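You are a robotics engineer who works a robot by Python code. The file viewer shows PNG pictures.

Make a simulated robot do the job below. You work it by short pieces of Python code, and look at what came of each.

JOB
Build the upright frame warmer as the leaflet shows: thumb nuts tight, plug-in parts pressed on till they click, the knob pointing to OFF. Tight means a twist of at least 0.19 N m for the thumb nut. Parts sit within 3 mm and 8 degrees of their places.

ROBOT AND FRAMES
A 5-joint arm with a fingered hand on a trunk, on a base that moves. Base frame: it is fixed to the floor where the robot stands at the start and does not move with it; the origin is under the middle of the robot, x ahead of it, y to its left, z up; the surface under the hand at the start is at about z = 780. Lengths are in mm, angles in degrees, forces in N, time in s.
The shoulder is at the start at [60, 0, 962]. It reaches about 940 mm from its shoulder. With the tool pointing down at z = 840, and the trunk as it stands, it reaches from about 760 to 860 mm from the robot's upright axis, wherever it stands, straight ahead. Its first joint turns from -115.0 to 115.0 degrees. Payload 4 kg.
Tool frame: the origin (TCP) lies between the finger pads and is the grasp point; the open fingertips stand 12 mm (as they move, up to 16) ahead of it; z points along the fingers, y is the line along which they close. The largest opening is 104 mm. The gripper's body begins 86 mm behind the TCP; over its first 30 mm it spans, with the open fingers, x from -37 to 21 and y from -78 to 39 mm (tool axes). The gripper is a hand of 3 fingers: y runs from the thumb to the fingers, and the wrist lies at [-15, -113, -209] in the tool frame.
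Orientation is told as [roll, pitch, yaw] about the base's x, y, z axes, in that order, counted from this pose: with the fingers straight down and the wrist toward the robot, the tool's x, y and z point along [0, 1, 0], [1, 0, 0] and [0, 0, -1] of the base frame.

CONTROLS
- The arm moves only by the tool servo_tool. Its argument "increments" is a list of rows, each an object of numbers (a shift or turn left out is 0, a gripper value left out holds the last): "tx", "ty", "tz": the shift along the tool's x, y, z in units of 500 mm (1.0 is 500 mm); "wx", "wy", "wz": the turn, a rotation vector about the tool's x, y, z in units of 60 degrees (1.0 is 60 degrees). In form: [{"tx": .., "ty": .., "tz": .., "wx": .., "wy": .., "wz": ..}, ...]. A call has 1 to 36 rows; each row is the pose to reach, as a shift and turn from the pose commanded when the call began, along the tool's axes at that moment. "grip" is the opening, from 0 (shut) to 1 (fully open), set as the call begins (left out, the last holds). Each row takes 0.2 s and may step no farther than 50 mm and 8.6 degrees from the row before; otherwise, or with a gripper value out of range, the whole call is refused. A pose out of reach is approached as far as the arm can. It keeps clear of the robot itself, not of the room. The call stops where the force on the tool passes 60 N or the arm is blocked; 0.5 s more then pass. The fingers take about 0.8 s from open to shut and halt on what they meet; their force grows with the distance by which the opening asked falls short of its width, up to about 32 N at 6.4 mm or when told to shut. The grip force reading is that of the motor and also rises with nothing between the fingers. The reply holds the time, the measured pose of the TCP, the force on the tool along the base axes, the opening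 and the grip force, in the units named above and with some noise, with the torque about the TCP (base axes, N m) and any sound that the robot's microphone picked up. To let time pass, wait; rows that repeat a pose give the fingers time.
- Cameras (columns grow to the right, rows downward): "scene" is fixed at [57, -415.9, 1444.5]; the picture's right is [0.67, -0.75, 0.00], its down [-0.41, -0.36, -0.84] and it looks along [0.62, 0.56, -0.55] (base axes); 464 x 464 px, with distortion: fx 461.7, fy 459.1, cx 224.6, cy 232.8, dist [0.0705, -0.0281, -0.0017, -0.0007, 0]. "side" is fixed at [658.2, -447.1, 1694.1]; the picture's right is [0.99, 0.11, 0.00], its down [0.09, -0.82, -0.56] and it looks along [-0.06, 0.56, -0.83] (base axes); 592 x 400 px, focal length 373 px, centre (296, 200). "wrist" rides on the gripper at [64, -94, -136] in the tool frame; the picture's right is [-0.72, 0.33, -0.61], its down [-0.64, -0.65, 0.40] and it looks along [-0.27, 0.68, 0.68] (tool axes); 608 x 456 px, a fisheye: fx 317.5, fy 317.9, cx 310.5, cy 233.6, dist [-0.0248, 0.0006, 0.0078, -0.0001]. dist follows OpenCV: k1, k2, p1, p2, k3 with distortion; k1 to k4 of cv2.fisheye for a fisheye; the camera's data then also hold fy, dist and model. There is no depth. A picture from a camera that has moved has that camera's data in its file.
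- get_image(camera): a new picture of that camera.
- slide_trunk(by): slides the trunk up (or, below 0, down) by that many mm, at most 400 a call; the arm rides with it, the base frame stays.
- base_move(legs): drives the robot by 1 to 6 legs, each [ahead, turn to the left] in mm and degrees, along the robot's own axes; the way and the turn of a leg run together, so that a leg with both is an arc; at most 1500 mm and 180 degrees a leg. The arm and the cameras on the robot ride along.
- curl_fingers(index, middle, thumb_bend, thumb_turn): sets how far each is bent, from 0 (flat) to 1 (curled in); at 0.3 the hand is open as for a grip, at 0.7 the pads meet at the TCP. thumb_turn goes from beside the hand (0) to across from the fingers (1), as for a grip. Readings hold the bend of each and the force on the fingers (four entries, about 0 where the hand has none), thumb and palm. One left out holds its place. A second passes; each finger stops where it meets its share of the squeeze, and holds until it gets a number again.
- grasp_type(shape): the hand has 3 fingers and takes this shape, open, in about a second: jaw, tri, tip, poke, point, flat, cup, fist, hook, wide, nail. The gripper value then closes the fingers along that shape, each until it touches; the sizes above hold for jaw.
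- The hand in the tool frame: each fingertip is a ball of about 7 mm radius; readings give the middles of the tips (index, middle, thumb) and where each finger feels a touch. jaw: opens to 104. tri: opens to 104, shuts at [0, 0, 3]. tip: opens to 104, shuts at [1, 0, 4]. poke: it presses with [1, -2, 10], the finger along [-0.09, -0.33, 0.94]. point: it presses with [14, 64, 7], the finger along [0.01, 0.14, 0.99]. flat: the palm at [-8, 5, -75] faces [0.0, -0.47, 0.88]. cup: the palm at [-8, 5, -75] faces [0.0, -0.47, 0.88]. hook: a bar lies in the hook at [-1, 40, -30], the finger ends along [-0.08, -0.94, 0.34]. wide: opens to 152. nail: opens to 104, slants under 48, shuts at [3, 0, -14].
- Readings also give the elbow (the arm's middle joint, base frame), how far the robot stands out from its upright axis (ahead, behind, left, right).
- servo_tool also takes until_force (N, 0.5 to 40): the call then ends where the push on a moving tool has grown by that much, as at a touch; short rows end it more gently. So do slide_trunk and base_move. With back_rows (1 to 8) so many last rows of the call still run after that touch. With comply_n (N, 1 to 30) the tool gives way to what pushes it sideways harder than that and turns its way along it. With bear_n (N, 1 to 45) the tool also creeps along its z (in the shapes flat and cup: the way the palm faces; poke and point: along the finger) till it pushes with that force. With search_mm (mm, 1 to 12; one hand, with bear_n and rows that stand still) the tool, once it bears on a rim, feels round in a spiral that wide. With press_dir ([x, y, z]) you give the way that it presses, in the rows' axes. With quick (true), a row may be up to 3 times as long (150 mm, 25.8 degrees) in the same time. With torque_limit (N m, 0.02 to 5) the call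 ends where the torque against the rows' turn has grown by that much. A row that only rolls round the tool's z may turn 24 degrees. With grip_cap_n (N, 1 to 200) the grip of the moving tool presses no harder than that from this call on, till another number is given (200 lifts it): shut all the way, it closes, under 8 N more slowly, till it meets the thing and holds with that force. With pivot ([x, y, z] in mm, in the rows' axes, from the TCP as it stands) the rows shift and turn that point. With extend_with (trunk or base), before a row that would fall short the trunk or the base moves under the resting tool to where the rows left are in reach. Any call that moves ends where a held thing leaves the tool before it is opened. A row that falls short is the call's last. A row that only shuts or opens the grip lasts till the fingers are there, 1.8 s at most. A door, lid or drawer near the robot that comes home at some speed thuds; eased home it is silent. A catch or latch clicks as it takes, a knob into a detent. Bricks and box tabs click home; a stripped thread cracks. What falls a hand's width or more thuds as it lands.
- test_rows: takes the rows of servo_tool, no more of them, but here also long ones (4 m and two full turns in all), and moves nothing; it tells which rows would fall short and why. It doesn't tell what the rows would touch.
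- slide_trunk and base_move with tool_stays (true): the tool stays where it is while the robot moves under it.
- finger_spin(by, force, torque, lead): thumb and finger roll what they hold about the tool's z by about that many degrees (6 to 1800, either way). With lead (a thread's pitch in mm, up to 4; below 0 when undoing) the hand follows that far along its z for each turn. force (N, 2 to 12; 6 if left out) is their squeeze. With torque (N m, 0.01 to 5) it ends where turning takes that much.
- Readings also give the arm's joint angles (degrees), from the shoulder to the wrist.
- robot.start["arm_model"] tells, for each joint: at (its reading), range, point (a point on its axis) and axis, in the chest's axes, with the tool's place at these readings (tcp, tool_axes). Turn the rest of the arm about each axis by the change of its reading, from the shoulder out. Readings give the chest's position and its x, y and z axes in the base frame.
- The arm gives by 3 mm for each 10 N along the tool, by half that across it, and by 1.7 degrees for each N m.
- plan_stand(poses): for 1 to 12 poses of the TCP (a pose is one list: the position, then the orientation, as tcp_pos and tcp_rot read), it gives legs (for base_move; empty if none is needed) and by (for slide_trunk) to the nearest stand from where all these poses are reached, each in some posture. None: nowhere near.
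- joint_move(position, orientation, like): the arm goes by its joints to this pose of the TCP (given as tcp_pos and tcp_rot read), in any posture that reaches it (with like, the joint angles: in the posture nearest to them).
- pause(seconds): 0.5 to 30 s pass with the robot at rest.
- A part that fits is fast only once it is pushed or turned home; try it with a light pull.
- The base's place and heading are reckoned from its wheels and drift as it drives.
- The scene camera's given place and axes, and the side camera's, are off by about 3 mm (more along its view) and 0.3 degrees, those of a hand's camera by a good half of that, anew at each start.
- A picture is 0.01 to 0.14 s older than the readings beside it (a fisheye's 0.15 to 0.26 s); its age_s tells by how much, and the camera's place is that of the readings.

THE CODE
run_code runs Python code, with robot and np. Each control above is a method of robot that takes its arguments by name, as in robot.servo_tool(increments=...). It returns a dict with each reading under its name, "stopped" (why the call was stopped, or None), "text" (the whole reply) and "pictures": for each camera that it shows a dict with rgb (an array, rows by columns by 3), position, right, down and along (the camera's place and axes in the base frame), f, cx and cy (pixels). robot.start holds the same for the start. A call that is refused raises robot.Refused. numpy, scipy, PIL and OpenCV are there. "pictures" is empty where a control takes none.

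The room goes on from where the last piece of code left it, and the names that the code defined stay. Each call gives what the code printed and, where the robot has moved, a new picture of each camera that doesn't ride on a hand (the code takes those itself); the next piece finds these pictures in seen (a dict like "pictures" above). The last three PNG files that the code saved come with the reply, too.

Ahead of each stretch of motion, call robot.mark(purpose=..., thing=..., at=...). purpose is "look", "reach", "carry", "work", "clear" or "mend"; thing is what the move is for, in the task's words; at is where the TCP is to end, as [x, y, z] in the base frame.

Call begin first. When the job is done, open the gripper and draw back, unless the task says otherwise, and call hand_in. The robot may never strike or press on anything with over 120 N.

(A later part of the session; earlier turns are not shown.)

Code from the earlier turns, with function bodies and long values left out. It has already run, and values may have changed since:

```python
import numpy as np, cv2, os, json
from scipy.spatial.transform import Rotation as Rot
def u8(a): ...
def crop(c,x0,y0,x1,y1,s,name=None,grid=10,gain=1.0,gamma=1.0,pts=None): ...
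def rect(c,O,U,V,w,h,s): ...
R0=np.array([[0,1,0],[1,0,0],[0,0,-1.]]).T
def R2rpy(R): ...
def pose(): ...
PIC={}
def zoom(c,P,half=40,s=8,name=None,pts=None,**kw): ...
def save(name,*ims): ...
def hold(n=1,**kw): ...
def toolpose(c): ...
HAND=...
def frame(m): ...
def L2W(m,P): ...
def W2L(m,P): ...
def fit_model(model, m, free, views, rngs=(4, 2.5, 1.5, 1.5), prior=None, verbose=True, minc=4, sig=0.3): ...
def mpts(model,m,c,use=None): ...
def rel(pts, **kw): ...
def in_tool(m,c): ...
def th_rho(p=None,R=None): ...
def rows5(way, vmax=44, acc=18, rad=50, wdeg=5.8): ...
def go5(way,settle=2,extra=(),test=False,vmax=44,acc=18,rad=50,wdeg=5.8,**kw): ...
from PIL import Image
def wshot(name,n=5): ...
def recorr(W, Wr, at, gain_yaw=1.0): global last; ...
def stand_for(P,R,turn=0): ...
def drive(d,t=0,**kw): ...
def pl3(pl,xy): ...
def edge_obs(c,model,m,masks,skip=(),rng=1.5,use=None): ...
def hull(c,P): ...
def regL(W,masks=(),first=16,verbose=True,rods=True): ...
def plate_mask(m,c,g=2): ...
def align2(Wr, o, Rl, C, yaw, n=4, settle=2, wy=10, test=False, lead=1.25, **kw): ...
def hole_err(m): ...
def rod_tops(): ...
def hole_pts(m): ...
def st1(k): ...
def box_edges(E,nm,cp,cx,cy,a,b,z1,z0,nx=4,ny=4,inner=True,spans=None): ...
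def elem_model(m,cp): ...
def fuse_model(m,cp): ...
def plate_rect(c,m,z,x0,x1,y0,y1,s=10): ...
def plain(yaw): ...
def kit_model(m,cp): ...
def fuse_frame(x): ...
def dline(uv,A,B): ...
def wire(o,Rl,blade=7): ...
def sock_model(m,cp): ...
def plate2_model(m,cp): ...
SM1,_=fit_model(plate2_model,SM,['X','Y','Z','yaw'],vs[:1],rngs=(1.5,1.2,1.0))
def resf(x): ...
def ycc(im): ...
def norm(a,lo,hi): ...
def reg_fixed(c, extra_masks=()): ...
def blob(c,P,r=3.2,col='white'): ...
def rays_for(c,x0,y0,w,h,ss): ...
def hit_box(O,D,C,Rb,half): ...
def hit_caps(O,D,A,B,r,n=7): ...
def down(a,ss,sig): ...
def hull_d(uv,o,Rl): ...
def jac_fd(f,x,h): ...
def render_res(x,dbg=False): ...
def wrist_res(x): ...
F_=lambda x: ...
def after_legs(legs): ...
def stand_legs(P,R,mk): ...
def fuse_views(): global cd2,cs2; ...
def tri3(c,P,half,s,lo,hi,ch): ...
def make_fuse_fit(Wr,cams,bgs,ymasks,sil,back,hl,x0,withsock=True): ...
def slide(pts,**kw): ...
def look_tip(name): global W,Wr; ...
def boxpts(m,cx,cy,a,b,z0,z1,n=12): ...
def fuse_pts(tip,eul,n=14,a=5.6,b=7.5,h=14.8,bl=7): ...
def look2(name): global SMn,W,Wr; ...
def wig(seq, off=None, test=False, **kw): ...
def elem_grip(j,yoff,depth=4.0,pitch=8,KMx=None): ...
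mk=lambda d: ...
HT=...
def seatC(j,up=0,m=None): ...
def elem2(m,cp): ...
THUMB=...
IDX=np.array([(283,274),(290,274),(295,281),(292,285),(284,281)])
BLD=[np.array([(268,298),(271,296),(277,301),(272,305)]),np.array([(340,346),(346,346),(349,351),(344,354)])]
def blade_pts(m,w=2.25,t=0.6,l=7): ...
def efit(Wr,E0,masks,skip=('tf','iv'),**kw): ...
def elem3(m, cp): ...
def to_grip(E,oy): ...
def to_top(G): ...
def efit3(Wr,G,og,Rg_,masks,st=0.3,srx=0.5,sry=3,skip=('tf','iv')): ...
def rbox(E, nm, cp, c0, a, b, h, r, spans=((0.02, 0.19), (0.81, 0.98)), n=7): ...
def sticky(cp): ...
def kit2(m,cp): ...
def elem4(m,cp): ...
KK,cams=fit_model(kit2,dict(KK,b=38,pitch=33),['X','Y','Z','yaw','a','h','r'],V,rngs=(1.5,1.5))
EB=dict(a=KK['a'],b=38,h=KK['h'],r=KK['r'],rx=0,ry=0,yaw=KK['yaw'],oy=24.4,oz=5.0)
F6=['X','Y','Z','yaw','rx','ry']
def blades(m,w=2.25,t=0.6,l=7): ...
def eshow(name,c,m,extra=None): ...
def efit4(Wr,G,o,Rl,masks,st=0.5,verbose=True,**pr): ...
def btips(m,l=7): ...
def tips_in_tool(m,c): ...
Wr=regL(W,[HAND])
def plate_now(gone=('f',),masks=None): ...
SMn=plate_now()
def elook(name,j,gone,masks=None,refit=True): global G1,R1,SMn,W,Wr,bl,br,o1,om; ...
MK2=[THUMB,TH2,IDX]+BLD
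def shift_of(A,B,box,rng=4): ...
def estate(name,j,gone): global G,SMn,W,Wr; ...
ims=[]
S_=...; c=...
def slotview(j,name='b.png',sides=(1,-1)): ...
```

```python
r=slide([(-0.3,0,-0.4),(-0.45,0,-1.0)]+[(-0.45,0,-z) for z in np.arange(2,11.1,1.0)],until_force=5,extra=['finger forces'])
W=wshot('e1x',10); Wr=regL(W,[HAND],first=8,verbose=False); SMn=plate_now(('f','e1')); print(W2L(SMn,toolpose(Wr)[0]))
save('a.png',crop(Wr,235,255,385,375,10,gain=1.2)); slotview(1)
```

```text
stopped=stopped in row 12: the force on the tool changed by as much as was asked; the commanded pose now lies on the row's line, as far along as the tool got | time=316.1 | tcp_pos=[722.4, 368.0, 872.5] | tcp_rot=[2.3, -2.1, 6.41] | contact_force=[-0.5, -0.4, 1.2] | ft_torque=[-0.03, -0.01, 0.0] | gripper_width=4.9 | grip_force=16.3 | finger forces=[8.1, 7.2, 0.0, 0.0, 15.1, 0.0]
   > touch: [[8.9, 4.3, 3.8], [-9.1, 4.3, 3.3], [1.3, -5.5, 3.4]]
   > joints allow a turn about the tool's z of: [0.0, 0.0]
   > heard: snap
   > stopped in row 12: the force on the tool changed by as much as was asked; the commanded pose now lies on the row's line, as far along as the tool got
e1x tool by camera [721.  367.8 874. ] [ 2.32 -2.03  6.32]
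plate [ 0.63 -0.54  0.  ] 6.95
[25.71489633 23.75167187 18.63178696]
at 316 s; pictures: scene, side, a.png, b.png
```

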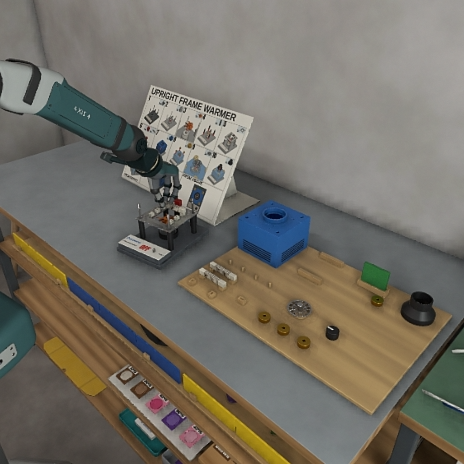

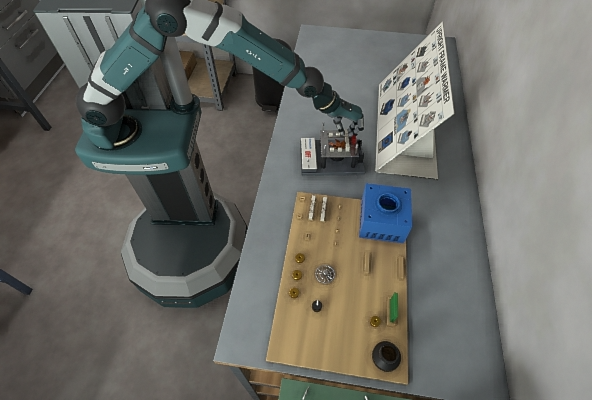

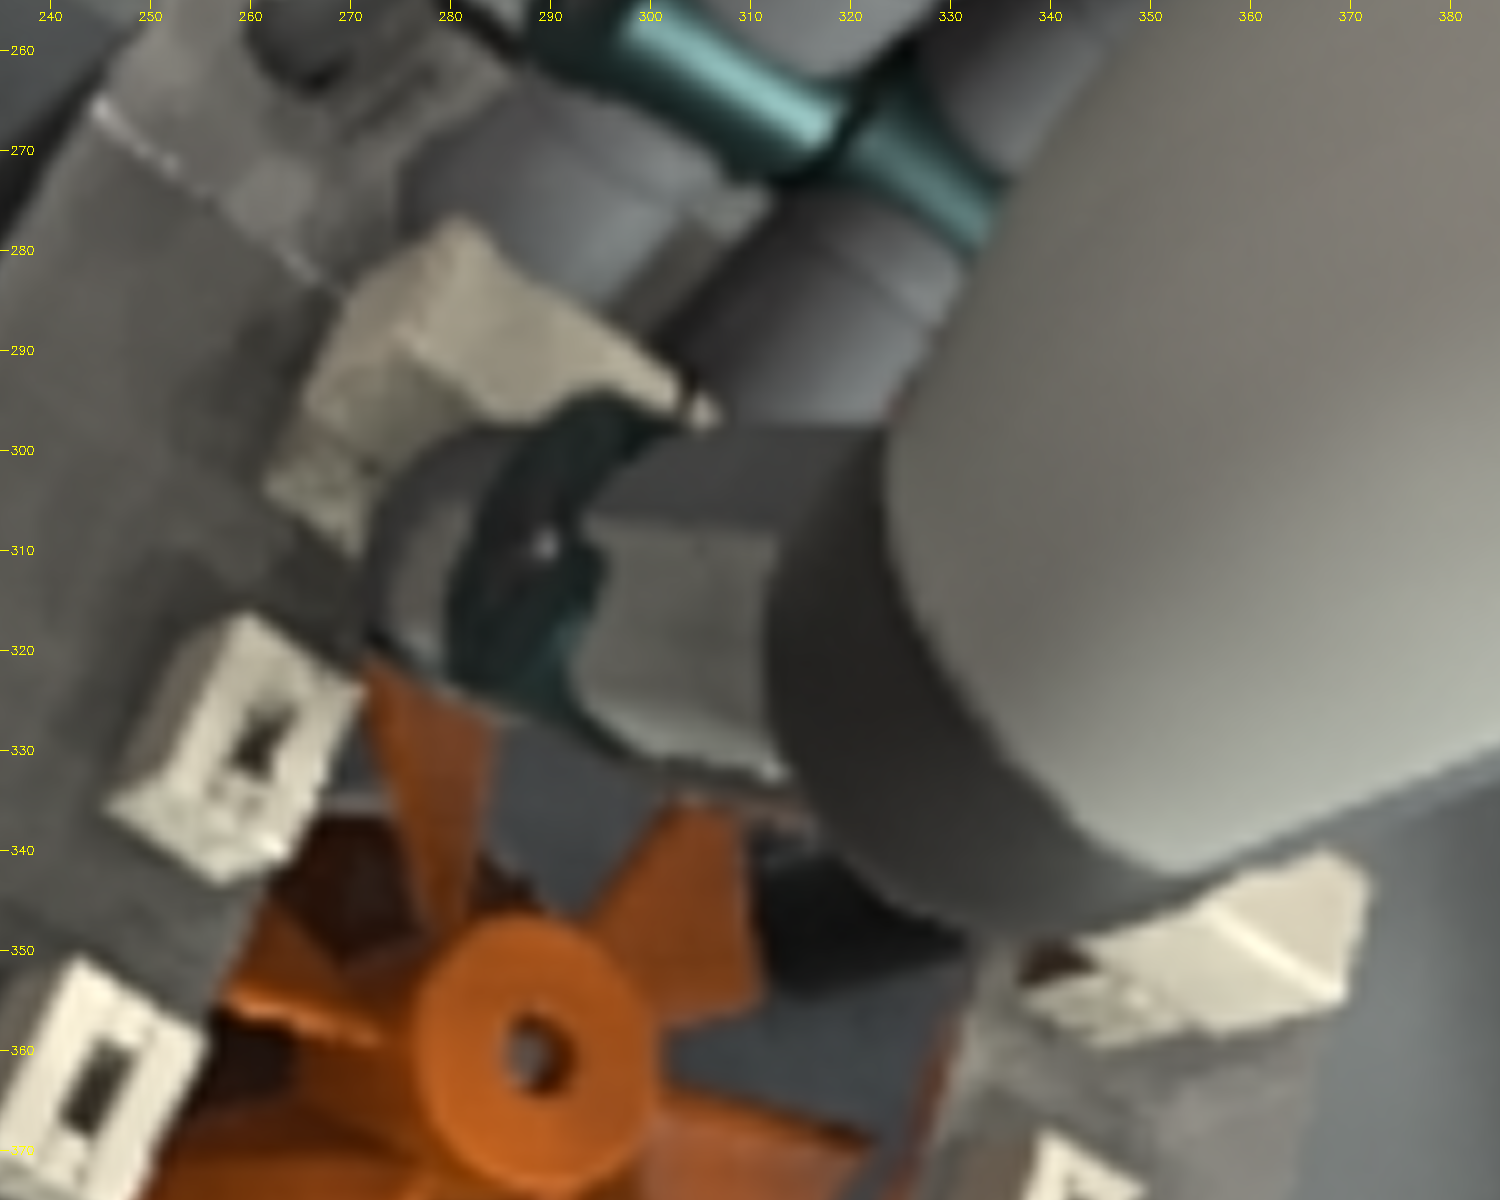

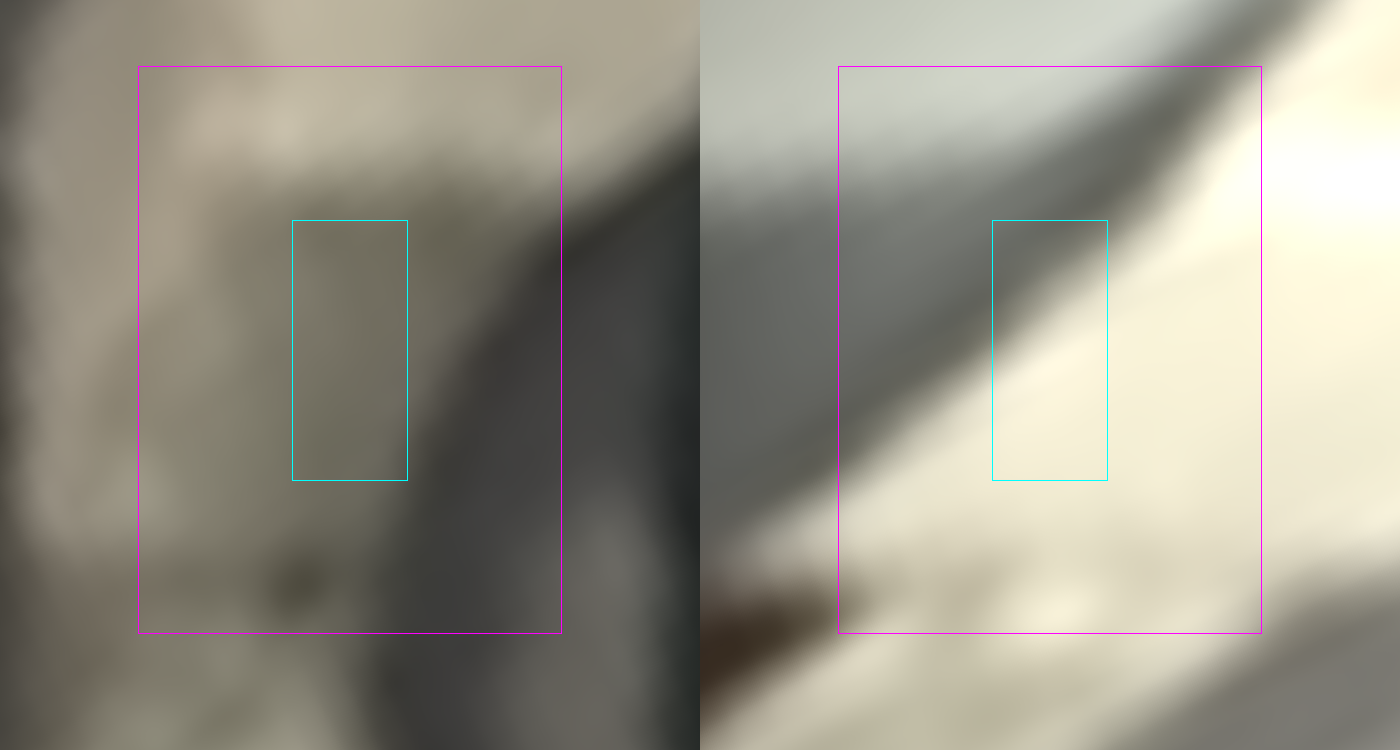

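```python
Wx=Wr; Sx=SMn
def onplate(S_,x,y,z): 
    return L2W(S_,np.array([x,y,z]))
cq=regL(PIC['e1q'],[HAND],first=8,verbose=False); Sq,_=fit_model(plate2_model,dict(SM1,gone=('f','e1')),['X','Y','yaw'],[dict(cam=cq,use=['w'],masks=[HAND])],rngs=(2.5,1.5,1.5),verbose=False)
for c,S_,up in ((Wx,Sx,0),(cq,Sq,7.0)):
    E0=dict(EB,h=12.0,r=1.2,yaw=S_['yaw'],rx=0,ry=0); E0['X'],E0['Y'],E0['Z']=onplate(S_,22.5,24.4,8.13+12+up-5)
    m,_=fit_model(elem4,E0,['X','Y','yaw','ry','a','b'],[dict(cam=c,masks=MK2)],rngs=(3,2,1.5,1.5))
    print(W2L(S_,np.array([m['X'],m['Y'],m['Z']])).round(2),round(m['yaw']-S_['yaw'],2),'in tool',in_tool(m,c)[0].round(2),[(W2L(S_,b)-[23,s*30.94,8.13]).round(2) for b,s in zip(btips(m),(1,-1))])
```

```text
{'X': '718.92±0.22', 'Y': '367.61±0.12', 'yaw': '6.62±0.41', 'ry': '-1.51±3.06', 'a': '4.98±0.23', 'b': '38.16±0.13'}
  view n 36 med 0.07 adj [0. 0. 0. 0. 0. 0.]
[23.36 24.18 15.13] -0.34 in tool [ 0.27 -2.48  3.43] [array([ 0.77, -0.22, -7.  ]), array([ 0.4 , -0.22, -7.  ])]
{'X': '716.45±0.21', 'Y': '367.88±0.14', 'yaw': '9.08±0.38', 'ry': '0.03±3.33', 'a': '5.84±0.22', 'b': '37.51±0.14'}
  view n 35 med 0.11 adj [0. 0. 0. 0. 0. 0.]
[21.35 24.78 22.13] 2.07 in tool [ 0.5  -2.59  3.39] [array([-1.9 ,  0.38,  0.  ]), array([0.34, 0.42, 0.  ])]
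at 316 s; pictures: none, as the robot has not moved
```

```python
def balls(c,tips,off=(0,0,0),r=7):
    p,R=toolpose(c); out=[]
    for t in tips:
        C=p+R@(np.array(t)+off); v=C-c['position']; v/=np.linalg.norm(v); a=np.cross(v,[0,0,1]); a/=np.linalg.norm(a); b=np.cross(v,a)
        out+=[C+r*(np.cos(s)*a+np.sin(s)*b) for s in np.linspace(0,2*np.pi,48)]
    return np.array(out)
c=PIC['e1l']; c2=PIC['e1h']
save('a.png',crop(c,258,245,345,345,10,gain=1.4,pts=balls(c,[[8.8,17.3,3.7],[-9.0,17.3,3.7],[0,-17.6,2.8]])),crop(c2,258,245,345,345,10,gain=1.4,pts=balls(c2,[[8.8,21.1,3.9],[-9.0,21.1,3.9],[0,-21.3,2.9]])))
p,R=toolpose(c); print(R.T@(c['position']-p))
```

```text
[  64.54977846  -96.74567268 -139.12212377]
at 316 s; pictures: a.png
```

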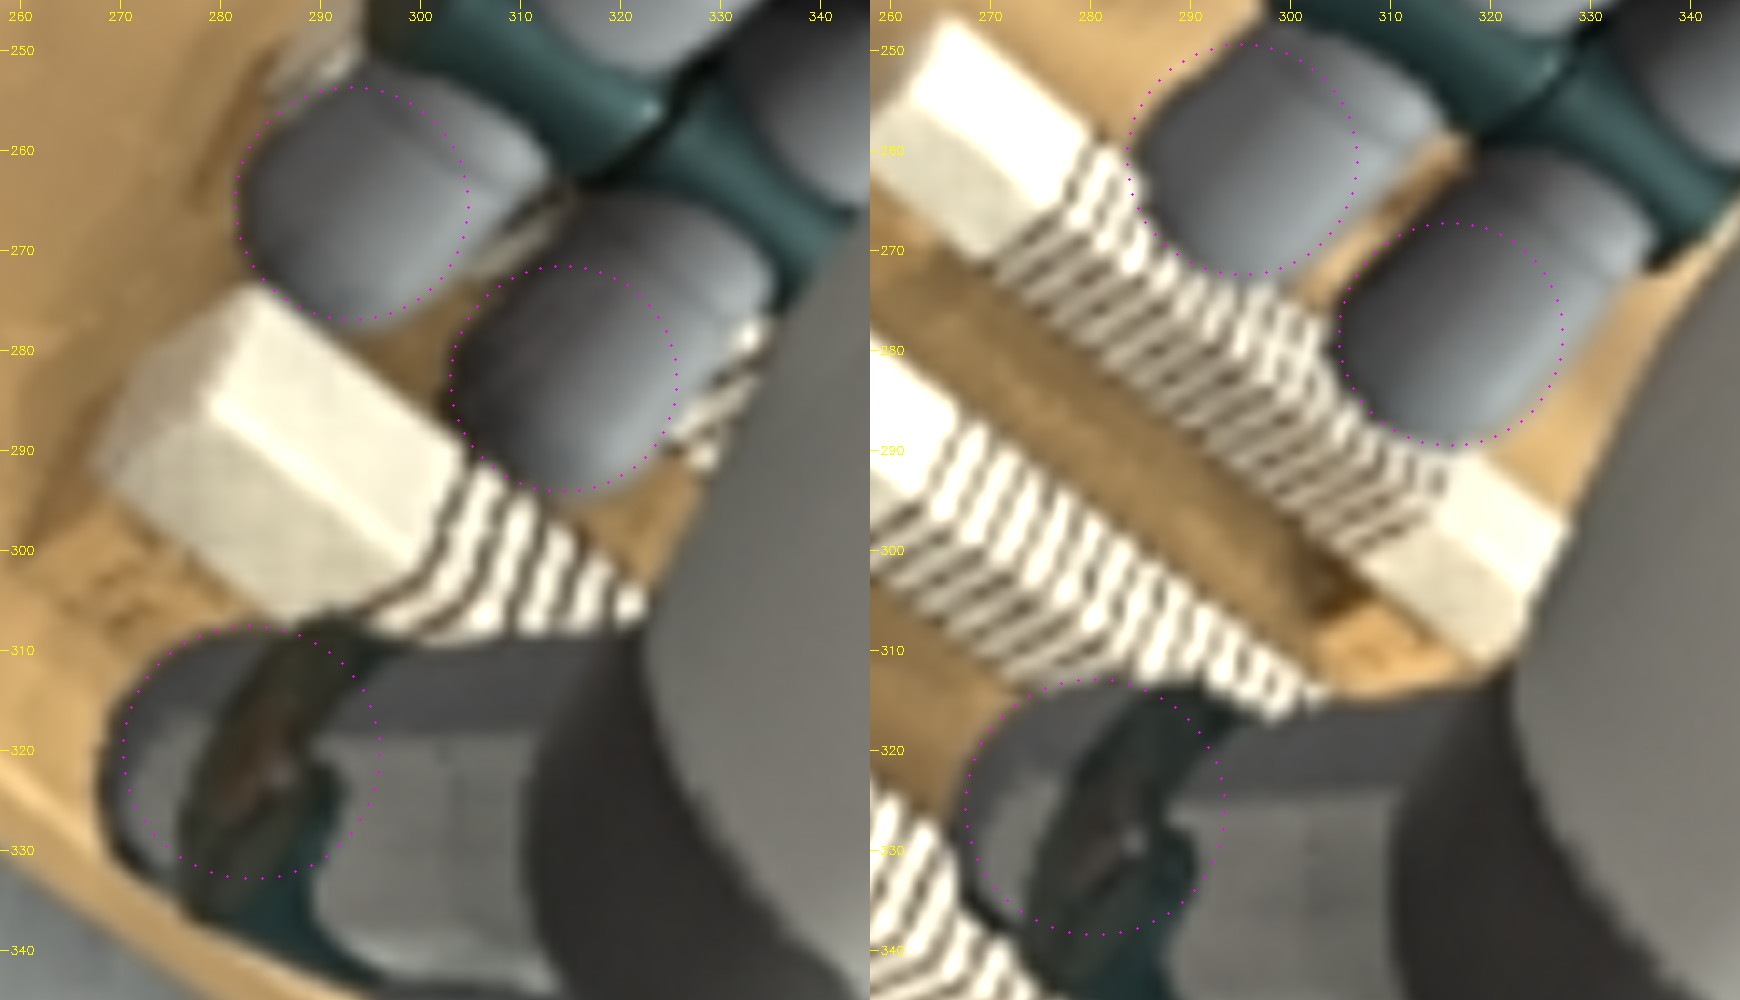

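```python
recorr(W,Wr,pose()[0])
def elem_tool(j,pitch=2.5,m=None):
    m=m or KK
    Rg=Rot.from_euler('z',m['yaw'],degrees=True).as_matrix()@Rot.from_euler('y',-pitch,degrees=True).as_matrix()@R0
    return L2W(m,np.array([(j-1)*33+0.5,-1.0,-0.6])),Rg
Pg,Rg=elem_tool(1)
d,x,H0,S2=stand_for(Pg+[0,0,50],Rg); print(Pg,d,x,H0,S2)
robot.mark(purpose='clear',thing='heater element',at=[720,368,930])
r=hold(2,grip=0.15)
assert max(r['finger forces'])<1.0
robot.mark(purpose='reach',thing='heater element',at=[float(v) for v in Pg.round()])
p,_=pose(); t0=th_rho()
way=[[p[0]-1,p[1],940,*t0],[H0[0]+8,H0[1]+22,940,x[0],x[1]+0.5],[*H0,*x]]
rows,Q=rows5(way,44,18,40); print(Q.round())
```

```text
recorr by [ 0.27 -0.3   0.  ] -0.08  total at 700,200: [-0.6 -6.2 -0. ] -0.47
[637.51078415 129.30131118 810.13402761] 106.29455270507356 [39.5 -0. ] [628.38009674 235.20297539 860.13402761] [  76.06209436  139.96325784 1032.5       ]
stopped=None | time=317.2 | tcp_pos=[721.9, 365.9, 872.9] | tcp_rot=[2.3, -2.1, 6.13] | contact_force=[1.2, -1.0, 0.8] | ft_torque=[0.0, 0.03, -0.03] | gripper_width=14.6 | grip_force=0.0 | fingertips=[[9.2, 14.1, 4.0], [-9.2, 14.0, 3.0], [1.9, -15.2, 3.4]] | finger forces=[0.0, 0.2, 0.0, 0.0, 0.2, 0.0]
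   > mean force: [-0.17, -0.28, 0.64]
   > touch: [-, -, [5.2, -18.7, 11.8]]
   > joints allow a turn about the tool's z of: [0.0, 0.0]
[[722. 366. 882.  39.   4.]
 [721. 366. 906.  39.   4.]
 [709. 351. 936.  39.   3.]
 [685. 319. 940.  39.   2.]
 [660. 288. 940.  39.   1.]
 [639. 258. 926.  39.   1.]
 [632. 244. 892.  40.   0.]
 [629. 238. 869.  40.   0.]
 [628. 235. 860.  40.  -0.]]
at 317 s; pictures: scene, side
```

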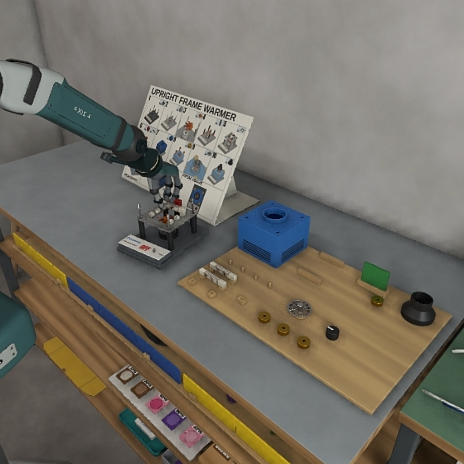

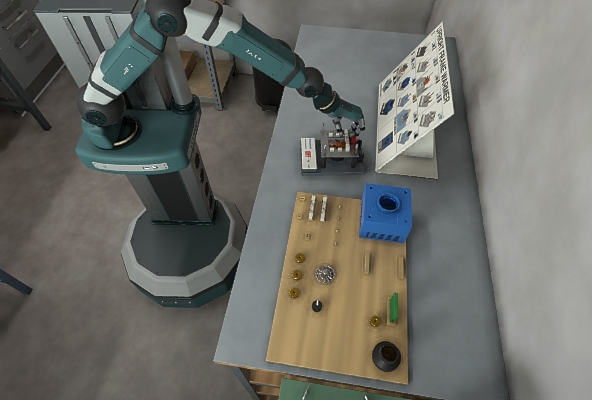

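```python
r=go5(way,settle=0,rad=40)
r=drive(d)
W=wshot('e2h',10); Wr=regL(W,[HT])
K2,_=fit_model(kit2,dict(KK,gone=('e1',)),['X','Y','yaw'],[dict(cam=Wr,masks=[HT])])
Image.fromarray(u8(W['rgb'])).resize((1216,912)).save('c.png')
save('a.png',zoom(Wr,L2W(SM1,np.array([23,0,12.])),55,8),zoom(Wr,L2W(KK,np.array([0,0,0.])),55,8,pts=mpts(kit2,K2,Wr)))
```

```text
stopped=None | time=319.9 | tcp_pos=[626.6, 237.5, 859.5] | tcp_rot=[0.1, -2.3, -2.67] | contact_force=[0.9, 0.2, -0.3] | ft_torque=[0.03, -0.02, -0.04] | gripper_width=15.1 | grip_force=0.0
   > joints allow a turn about the tool's z of: [0.0, 0.0]
stopped=None | time=321.1 | tcp_pos=[636.0, 132.7, 860.4] | tcp_rot=[0.1, -2.4, -2.37] | contact_force=[0.4, -0.2, 0.3] | ft_torque=[-0.01, 0.03, -0.02] | gripper_width=15.1 | grip_force=0.1 | robot x, y, heading=[70.2, 199.4, -84.4]
shoulder [  74.8  139.6 1032.3]
e2h tool by camera [635.6 133.2 860.6] [ 0.21 -2.32 -2.42]
regL {'leaf': 1, 'panel': 9} med 0.012 adj [ 1.58 -3.2  -0.74  0.24  0.14  0.01] sd [0.1  0.11 0.53] tool [637.17 130.01 859.91] [ 0.44 -2.16 -2.42]
{'X': '636.81±0.09', 'Y': '129.13±0.17', 'yaw': '-2.70±0.18'}
  view n 66 med 0.12 adj [0. 0. 0. 0. 0. 0.]
at 321 s; pictures: scene, side, c.png, a.png
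```

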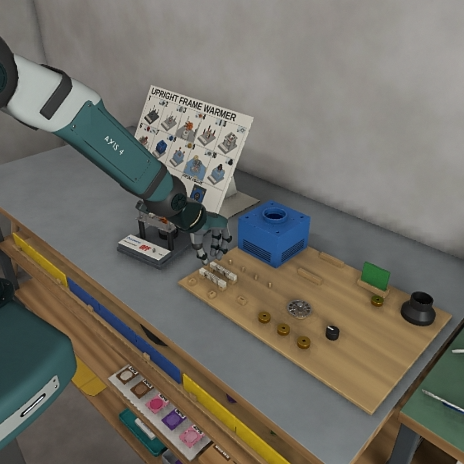

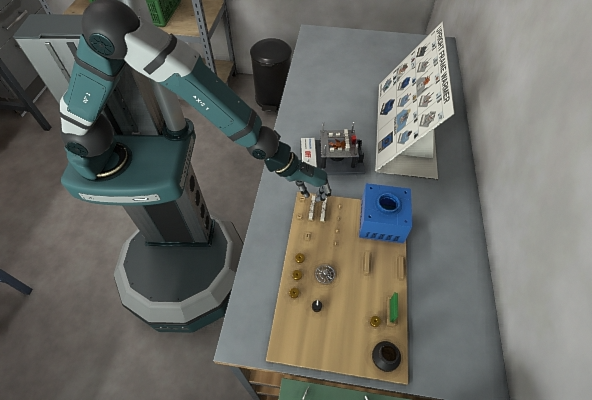

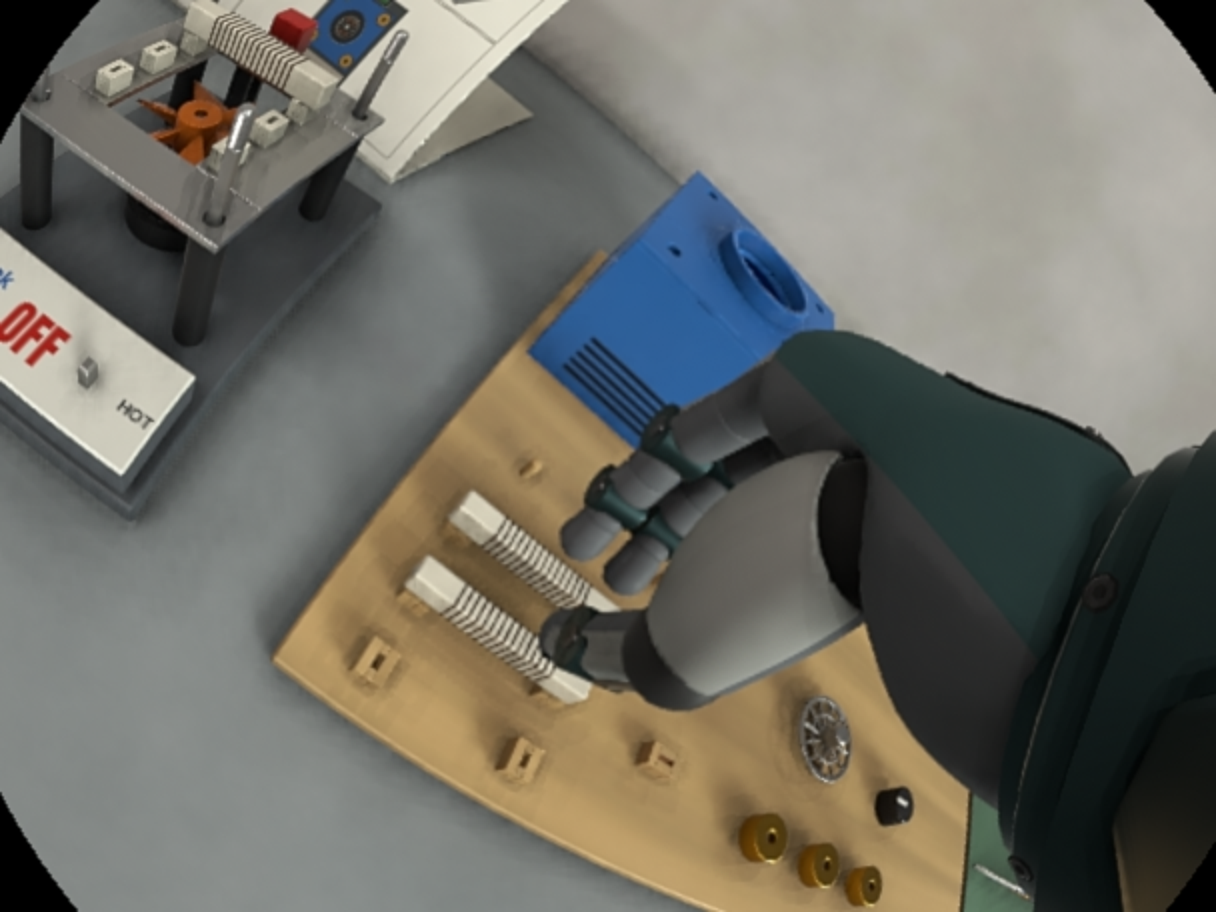

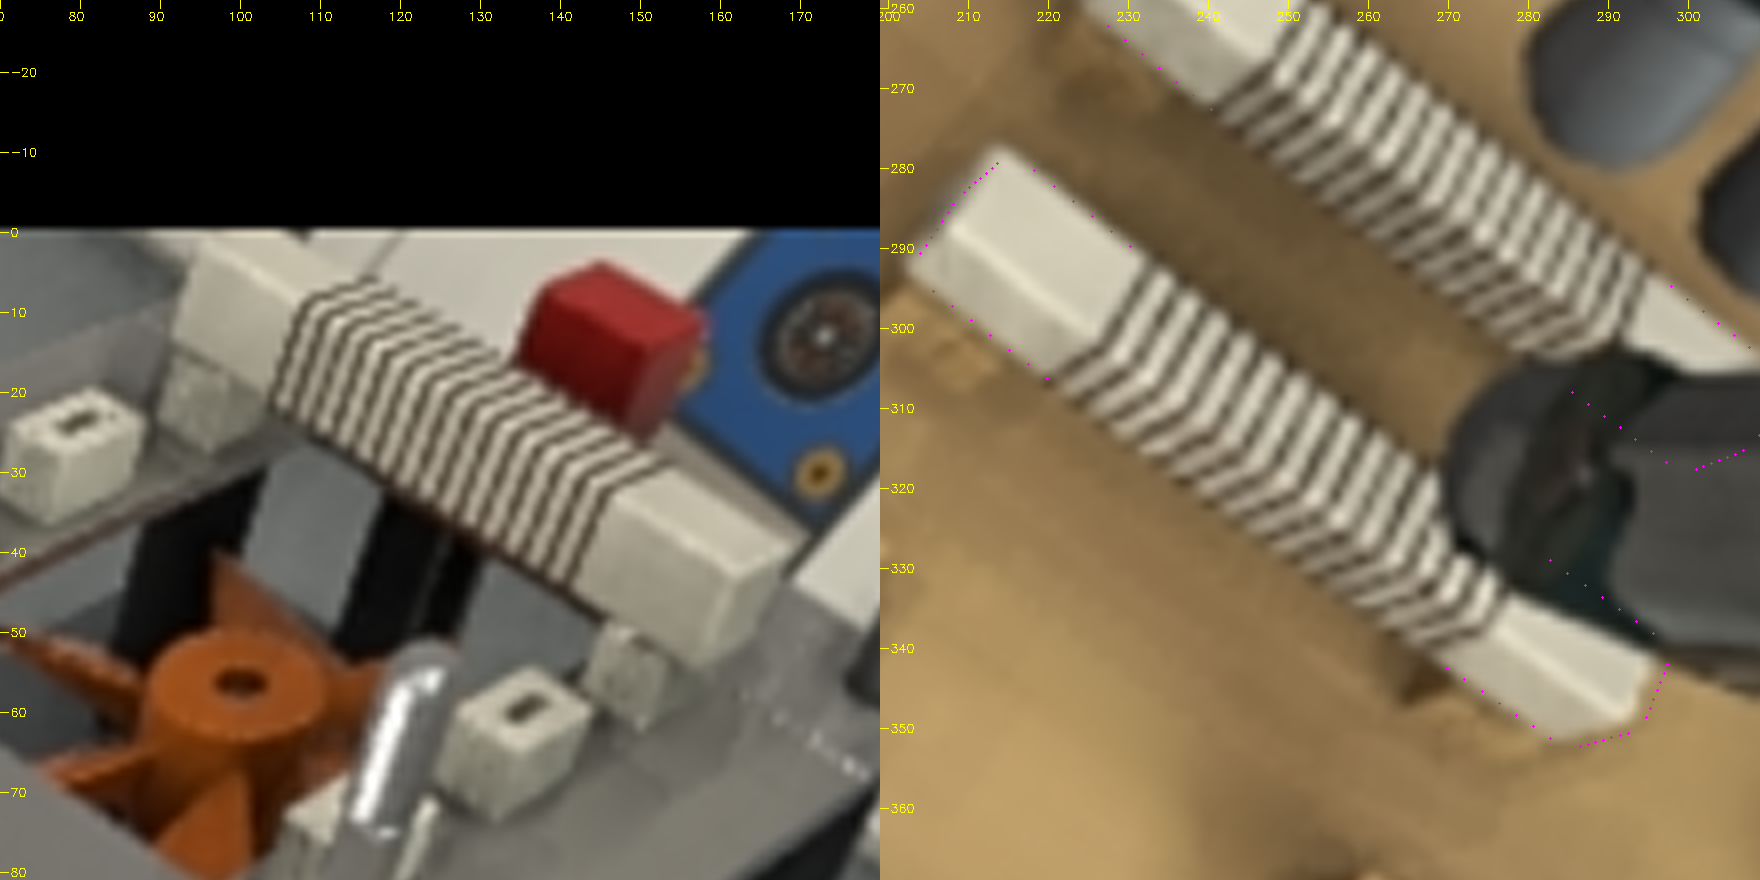

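```python
K2=dict(K2,Y=K2['Y']+1.0)
recorr(W,Wr,L2W(KK,np.zeros(3)),gain_yaw=0)
Pg=L2W(K2,np.array([0.5,23.5,-0.6]))
p,R=toolpose(Wr); pm,_=pose(); dP=Pg-p; t0=th_rho(); print(dP,t0)
robot.mark(purpose='reach',thing='heater element',at=[float(v) for v in Pg.round()])
r=go5([[*(pm+dP+[0,0,22]),t0[0],0],[*(pm+dP),t0[0],0]],grip=0.185,vmax=18,acc=7,rad=12,extra=['fingertips','finger forces'])
W=wshot('e2l',8); Wl=W
save('a.png',crop(PIC['e1l'],255,255,385,375,7),crop(W,255,255,385,375,7))
```

```text
recorr by [ 1.48 -2.99  0.  ] 0.0  total at 700,200: [ 0.9 -9.2 -0. ] -0.47
[  1.24668934  23.57138425 -49.7799776 ] [39.40010967  0.15502066]
stopped=None | time=322.8 | tcp_pos=[639.2, 152.5, 811.3] | tcp_rot=[0.1, -2.4, 0.03] | contact_force=[-0.4, -0.3, 2.0] | ft_torque=[0.0, -0.09, 0.02] | gripper_width=18.6 | grip_force=0.0 | fingertips=[[9.3, 17.0, 4.2], [-9.5, 16.4, 4.3], [-0.1, -17.5, 2.6]] | finger forces=[0.0, 1.5, 0.0, 0.0, 0.0, 0.0]
   > mean force: [-0.42, 0.58, 1.71]
   > touch: [-, [-9.5, 28.8, 3.9], -]
   > joints allow a turn about the tool's z of: [0.0, 0.0]
e2l tool by camera [638.  153.  811.3] [ 0.17 -2.27  0.08]
at 323 s; pictures: scene, side, a.png
```

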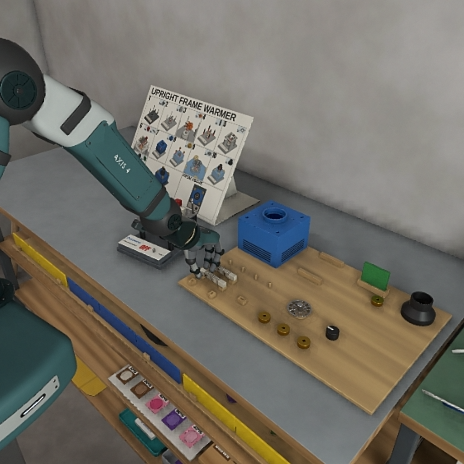

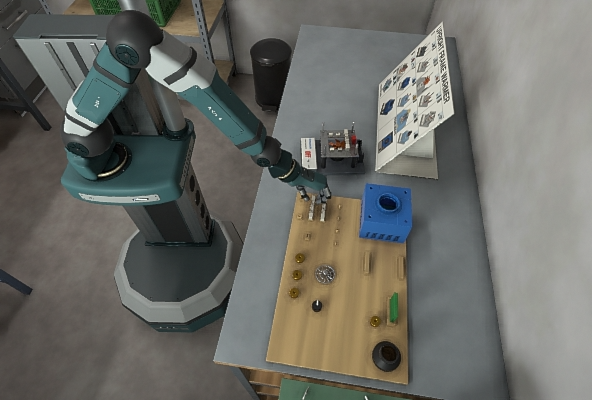

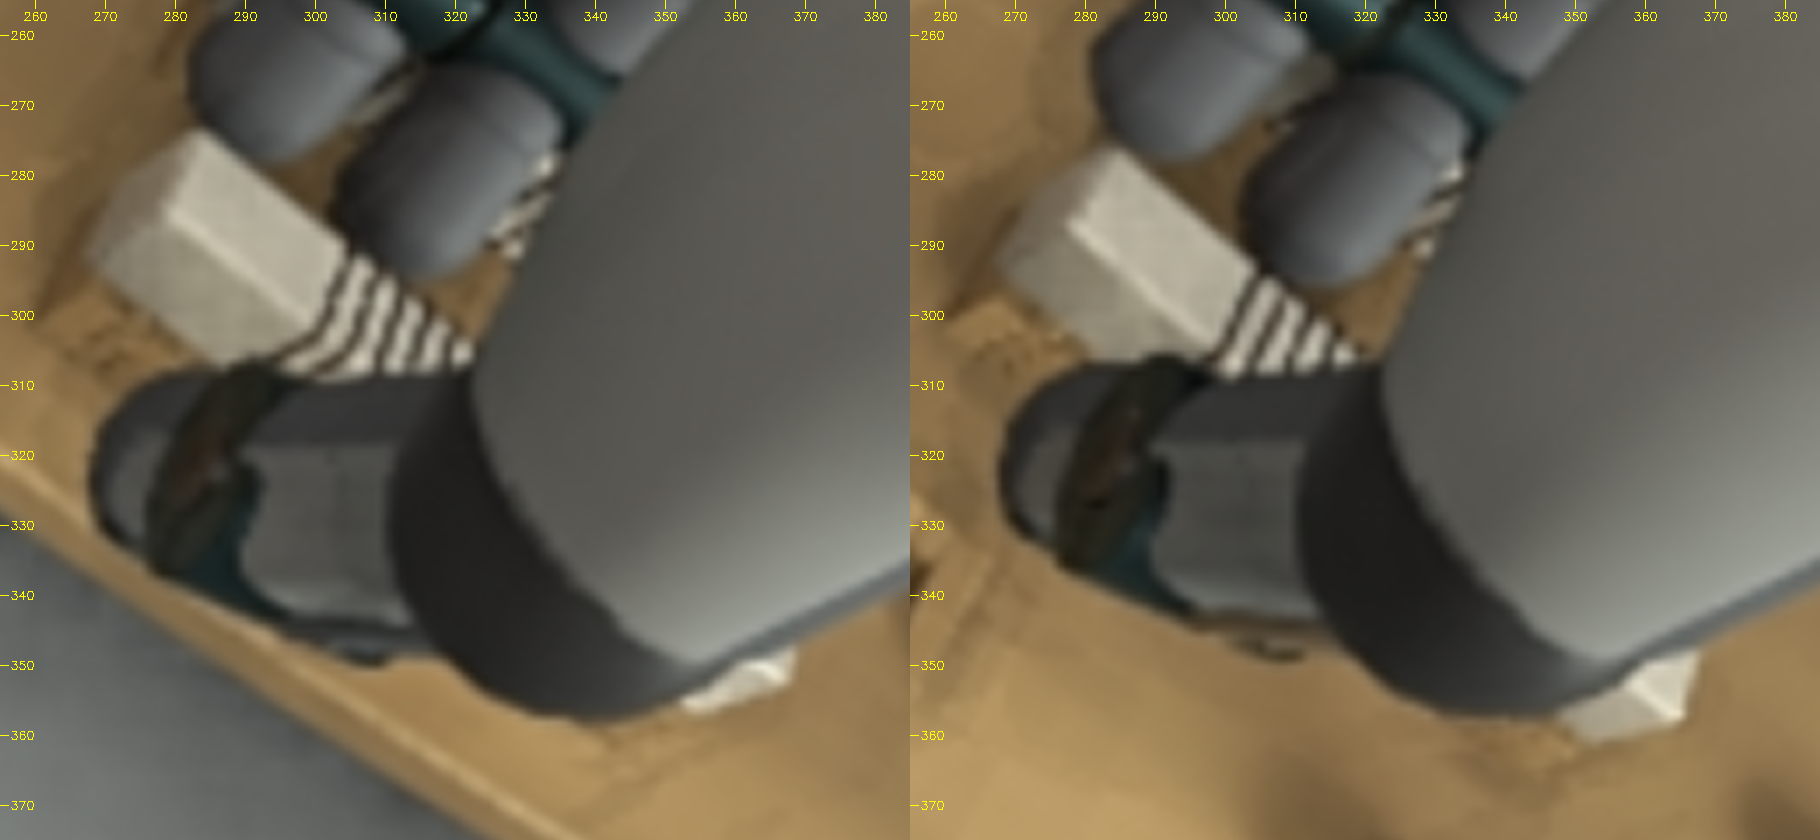

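```python
r=rel([[0.3,0,-0.4],[0.5,0,-0.7],[0.5,0,-0.7]],grip=0.135,extra=['fingertips','finger forces'])
r=hold(3,grip=0.0,grip_cap_n=16)
W=wshot('e2g',8)
save('a.png',crop(PIC['e1g'],255,255,385,375,7),crop(W,255,255,385,375,7))
```

```text
stopped=None | time=324.3 | tcp_pos=[640.7, 152.2, 808.6] | tcp_rot=[0.1, -2.3, 0.03] | contact_force=[-0.2, -0.3, 0.3] | ft_torque=[0.01, 0.04, 0.0] | gripper_width=15.2 | grip_force=2.6 | fingertips=[[8.9, 12.0, 2.8], [-8.6, 12.5, 3.2], [1.1, -11.2, 2.2]] | finger forces=[0.6, 0.0, 0.0, 0.0, 0.8, 0.0]
   > touch: [[8.0, 6.3, 2.7], -, [0.5, -3.9, 2.3]]
   > joints allow a turn about the tool's z of: [0.0, 0.0]
stopped=None | time=325.3 | tcp_pos=[641.0, 152.4, 808.6] | tcp_rot=[0.1, -2.4, -0.07] | contact_force=[1.2, 0.3, -0.2] | ft_torque=[0.04, 0.0, 0.02] | gripper_width=9.7 | grip_force=16.1 | fingertips=[[7.2, 11.5, 4.3], [-8.0, 10.0, 2.8], [0.7, -9.5, 1.3]] | finger forces=[6.9, 5.6, 0.1, 0.1, 11.8, 0.0]
   > mean force: [0.1, -0.06, 0.44]
   > touch: [[8.2, 6.4, 4.7], [-7.4, 5.9, 2.6], [-0.9, -3.1, 1.9]]
   > joints allow a turn about the tool's z of: [0.0, 0.0]
e2g tool by camera [639.  151.9 809.3] [ 0.19 -2.25  0.05]
at 325 s; pictures: scene, side, a.png
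```

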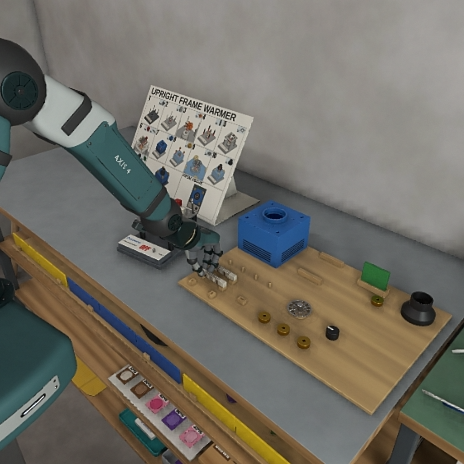

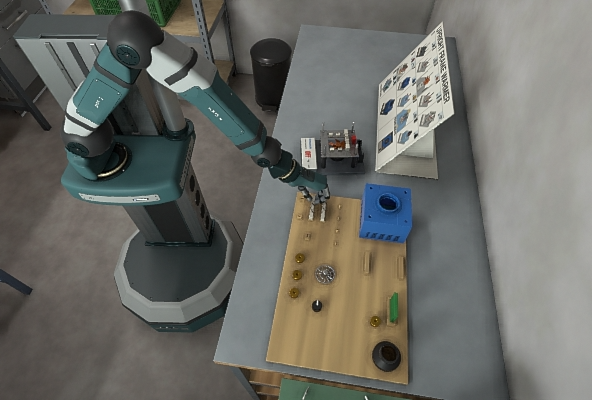

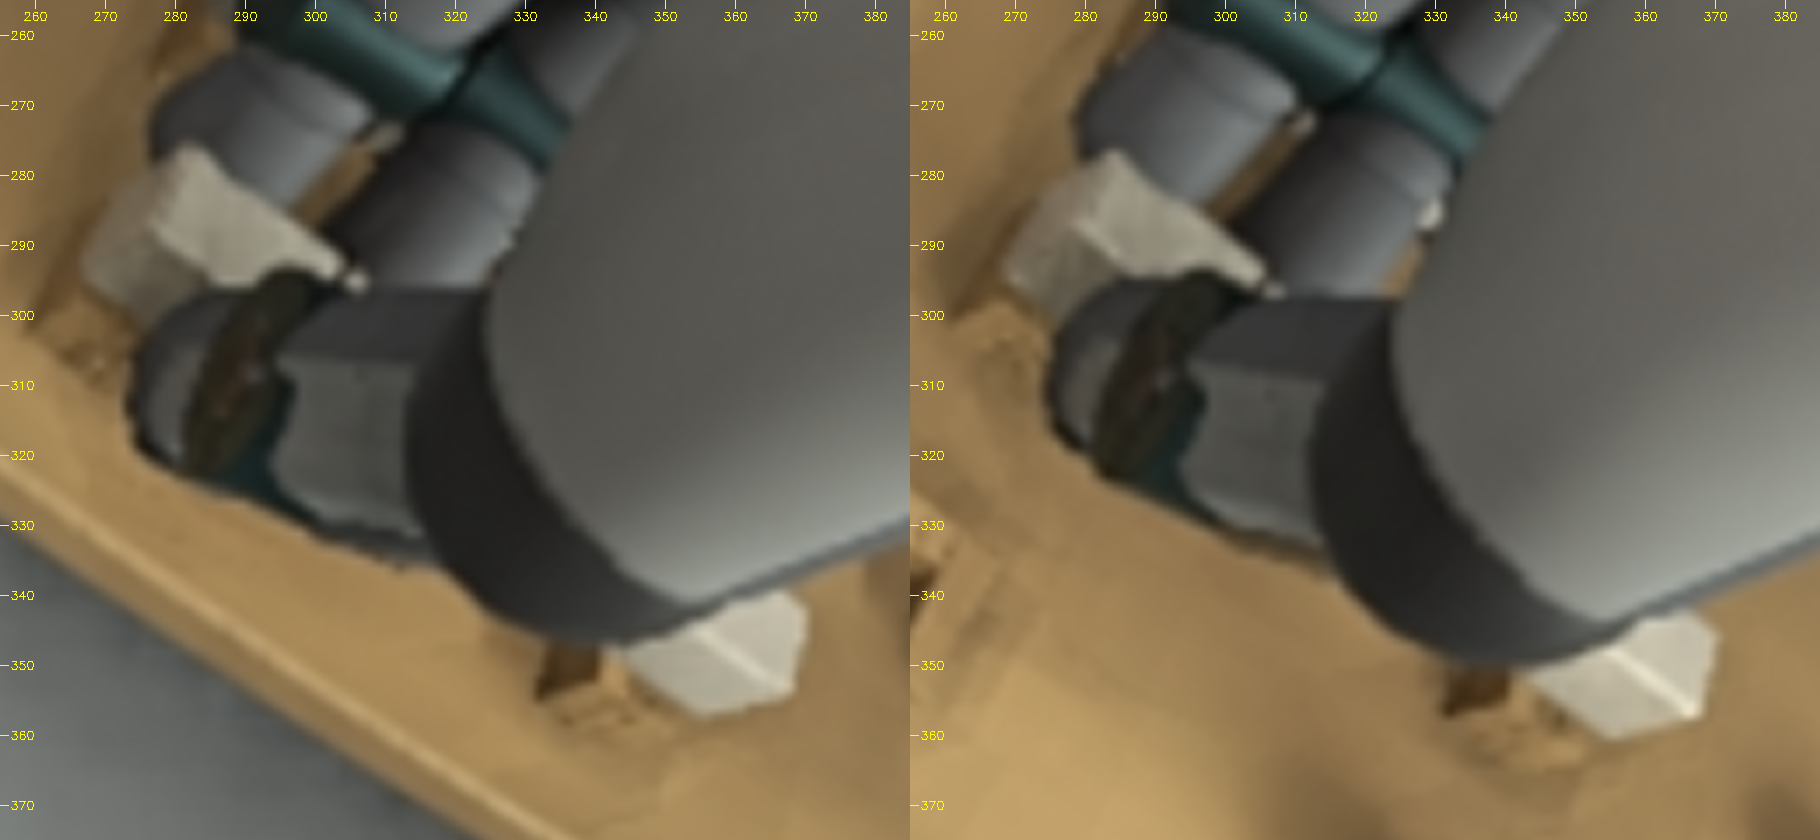

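```python
Wg=W
LEAN=9
def tool_for2(o,Rl,C,yaw,lean):
    R=Rot.from_euler('xyz',[0,-lean,yaw],degrees=True).as_matrix()@Rl.T; return np.asarray(C,float)-R@o,R
R1n=R0.T@Rot.from_euler('y',2,degrees=True).as_matrix()
Pp,Rp=tool_for2(np.array([-24.,-2,17.5]),R1n,L2W(SM1,np.array([0,0,8.13+47])),7.3,LEAN)
d,x,H0,S2=stand_for(Pp,Rp); print(Pp,R2rpy(Rp),d,x,H0)
robot.mark(purpose='carry',thing='heater element',at=[float(v) for v in (Pp-[0,0,50]).round()])
p,_=pose(); t0=th_rho()
way=[[p[0],p[1],p[2]+14,*t0],[p[0],p[1],p[2]+65,*t0],[*H0,*x]]
rows,Q=rows5(way,44,9,25); print(Q.round(1))
```

```text
[693.54490793 364.85416206 927.25611068] [  0.  -11.    7.3] -133.92401750309523 [47.99999996 -0.        ] [705.12991863 231.43216241 927.25611068]
[[641.  152.4 813.9  39.4   0.2]
 [641.  152.4 827.9  39.4   0.2]
 [641.  152.5 850.7  39.4   0.2]
 [648.4 161.5 878.3  40.4   0.2]
 [667.5 185.  895.8  43.    0.1]
 [683.6 204.9 909.3  45.1   0.1]
 [695.3 219.3 919.   46.7   0. ]
 [702.4 228.1 925.   47.6   0. ]
 [705.1 231.4 927.3  48.   -0. ]]
at 325 s; pictures: none, as the robot has not moved
```

```python
r=go5(way,acc=9,rad=25,extra=['fingertips','finger forces'])
W=wshot('e2c',12); Wr=regL(W,[HAND]); recorr(W,Wr,pose()[0])
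TH3=THUMB.copy().astype(float); TH3[10:,1]+=3.2
MK3=[THUMB,TH3,IDX+[1.5,0]]+BLD+[BLD[0]+[1.5,0],BLD[1]+[0,2]]
EB['oy']=23.8
G1=efit4(Wr,EB,np.array([0.0,-1.5,3.0]),R1n,MK3,st=0.7,ry=4,rx=3)
o1,R1=in_tool(G1,Wr); bl,br=tips_in_tool(G1,Wr); om=(bl+br)/2; print(o1,bl,br)
mfree,_=fit_model(elem4,G1,F6,[dict(cam=Wr,masks=MK3)],rngs=(2,1.5,1.5)); print(in_tool(mfree,Wr)[0])
eshow('a.png',Wr,G1)
```

```text
stopped=None | time=327.8 | tcp_pos=[703.2, 232.0, 928.6] | tcp_rot=[0.2, -10.7, 7.23] | contact_force=[0.2, -0.9, 0.3] | ft_torque=[-0.01, -0.01, 0.01] | gripper_width=9.1 | grip_force=16.0 | fingertips=[[9.1, 9.8, 2.8], [-9.3, 11.6, 2.8], [-0.2, -9.5, 1.9]] | finger forces=[7.1, 5.1, 0.0, 0.0, 12.2, 0.1]
   > mean force: [-0.27, 0.1, -0.14]
   > touch: [[9.4, 5.1, 3.1], [-9.1, 6.0, 2.9], [-0.1, -4.0, 2.3]]
   > joints allow a turn about the tool's z of: [0.0, 0.0]
e2c tool by camera [702.3 231.3 928.4] [  0.19 -10.65   7.29]
regL {'leaf': 89, 'panel': 18} med 0.029 adj [-0.15  4.31  0.8  -0.13  0.03 -0.01] sd [0.03 0.02 0.07] tool [702.19 235.63 929.24] [  0.06 -10.6    7.3 ]
recorr by [-0.15  4.31  0.  ] -0.01  total at 700,200: [ 0.7 -4.9 -0. ] -0.48
{'X': '701.13±0.50', 'Y': '234.19±0.17', 'Z': '926.20±0.48', 'yaw': '7.76±0.35', 'rx': '0.72±0.40', 'ry': '-8.36±2.40'}
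  view n 35 med 0.1 adj [0. 0. 0. 0. 0. 0.]
[-1.28747127 -1.76833195  2.75831357] [ 6.03197828 -2.38159158 16.93335004] [-55.84115136  -1.92253658  17.7330355 ]
{'X': '701.40±2.68', 'Y': '234.09±0.73', 'Z': '925.96±2.52', 'yaw': '7.65±1.38', 'rx': '0.62±1.53', 'ry': '-8.25±3.03'}
  view n 35 med 0.1 adj [0. 0. 0. 0. 0. 0.]
[-1.42679326 -1.56485601  3.03572352]
at 328 s; pictures: scene, side, a.png
```

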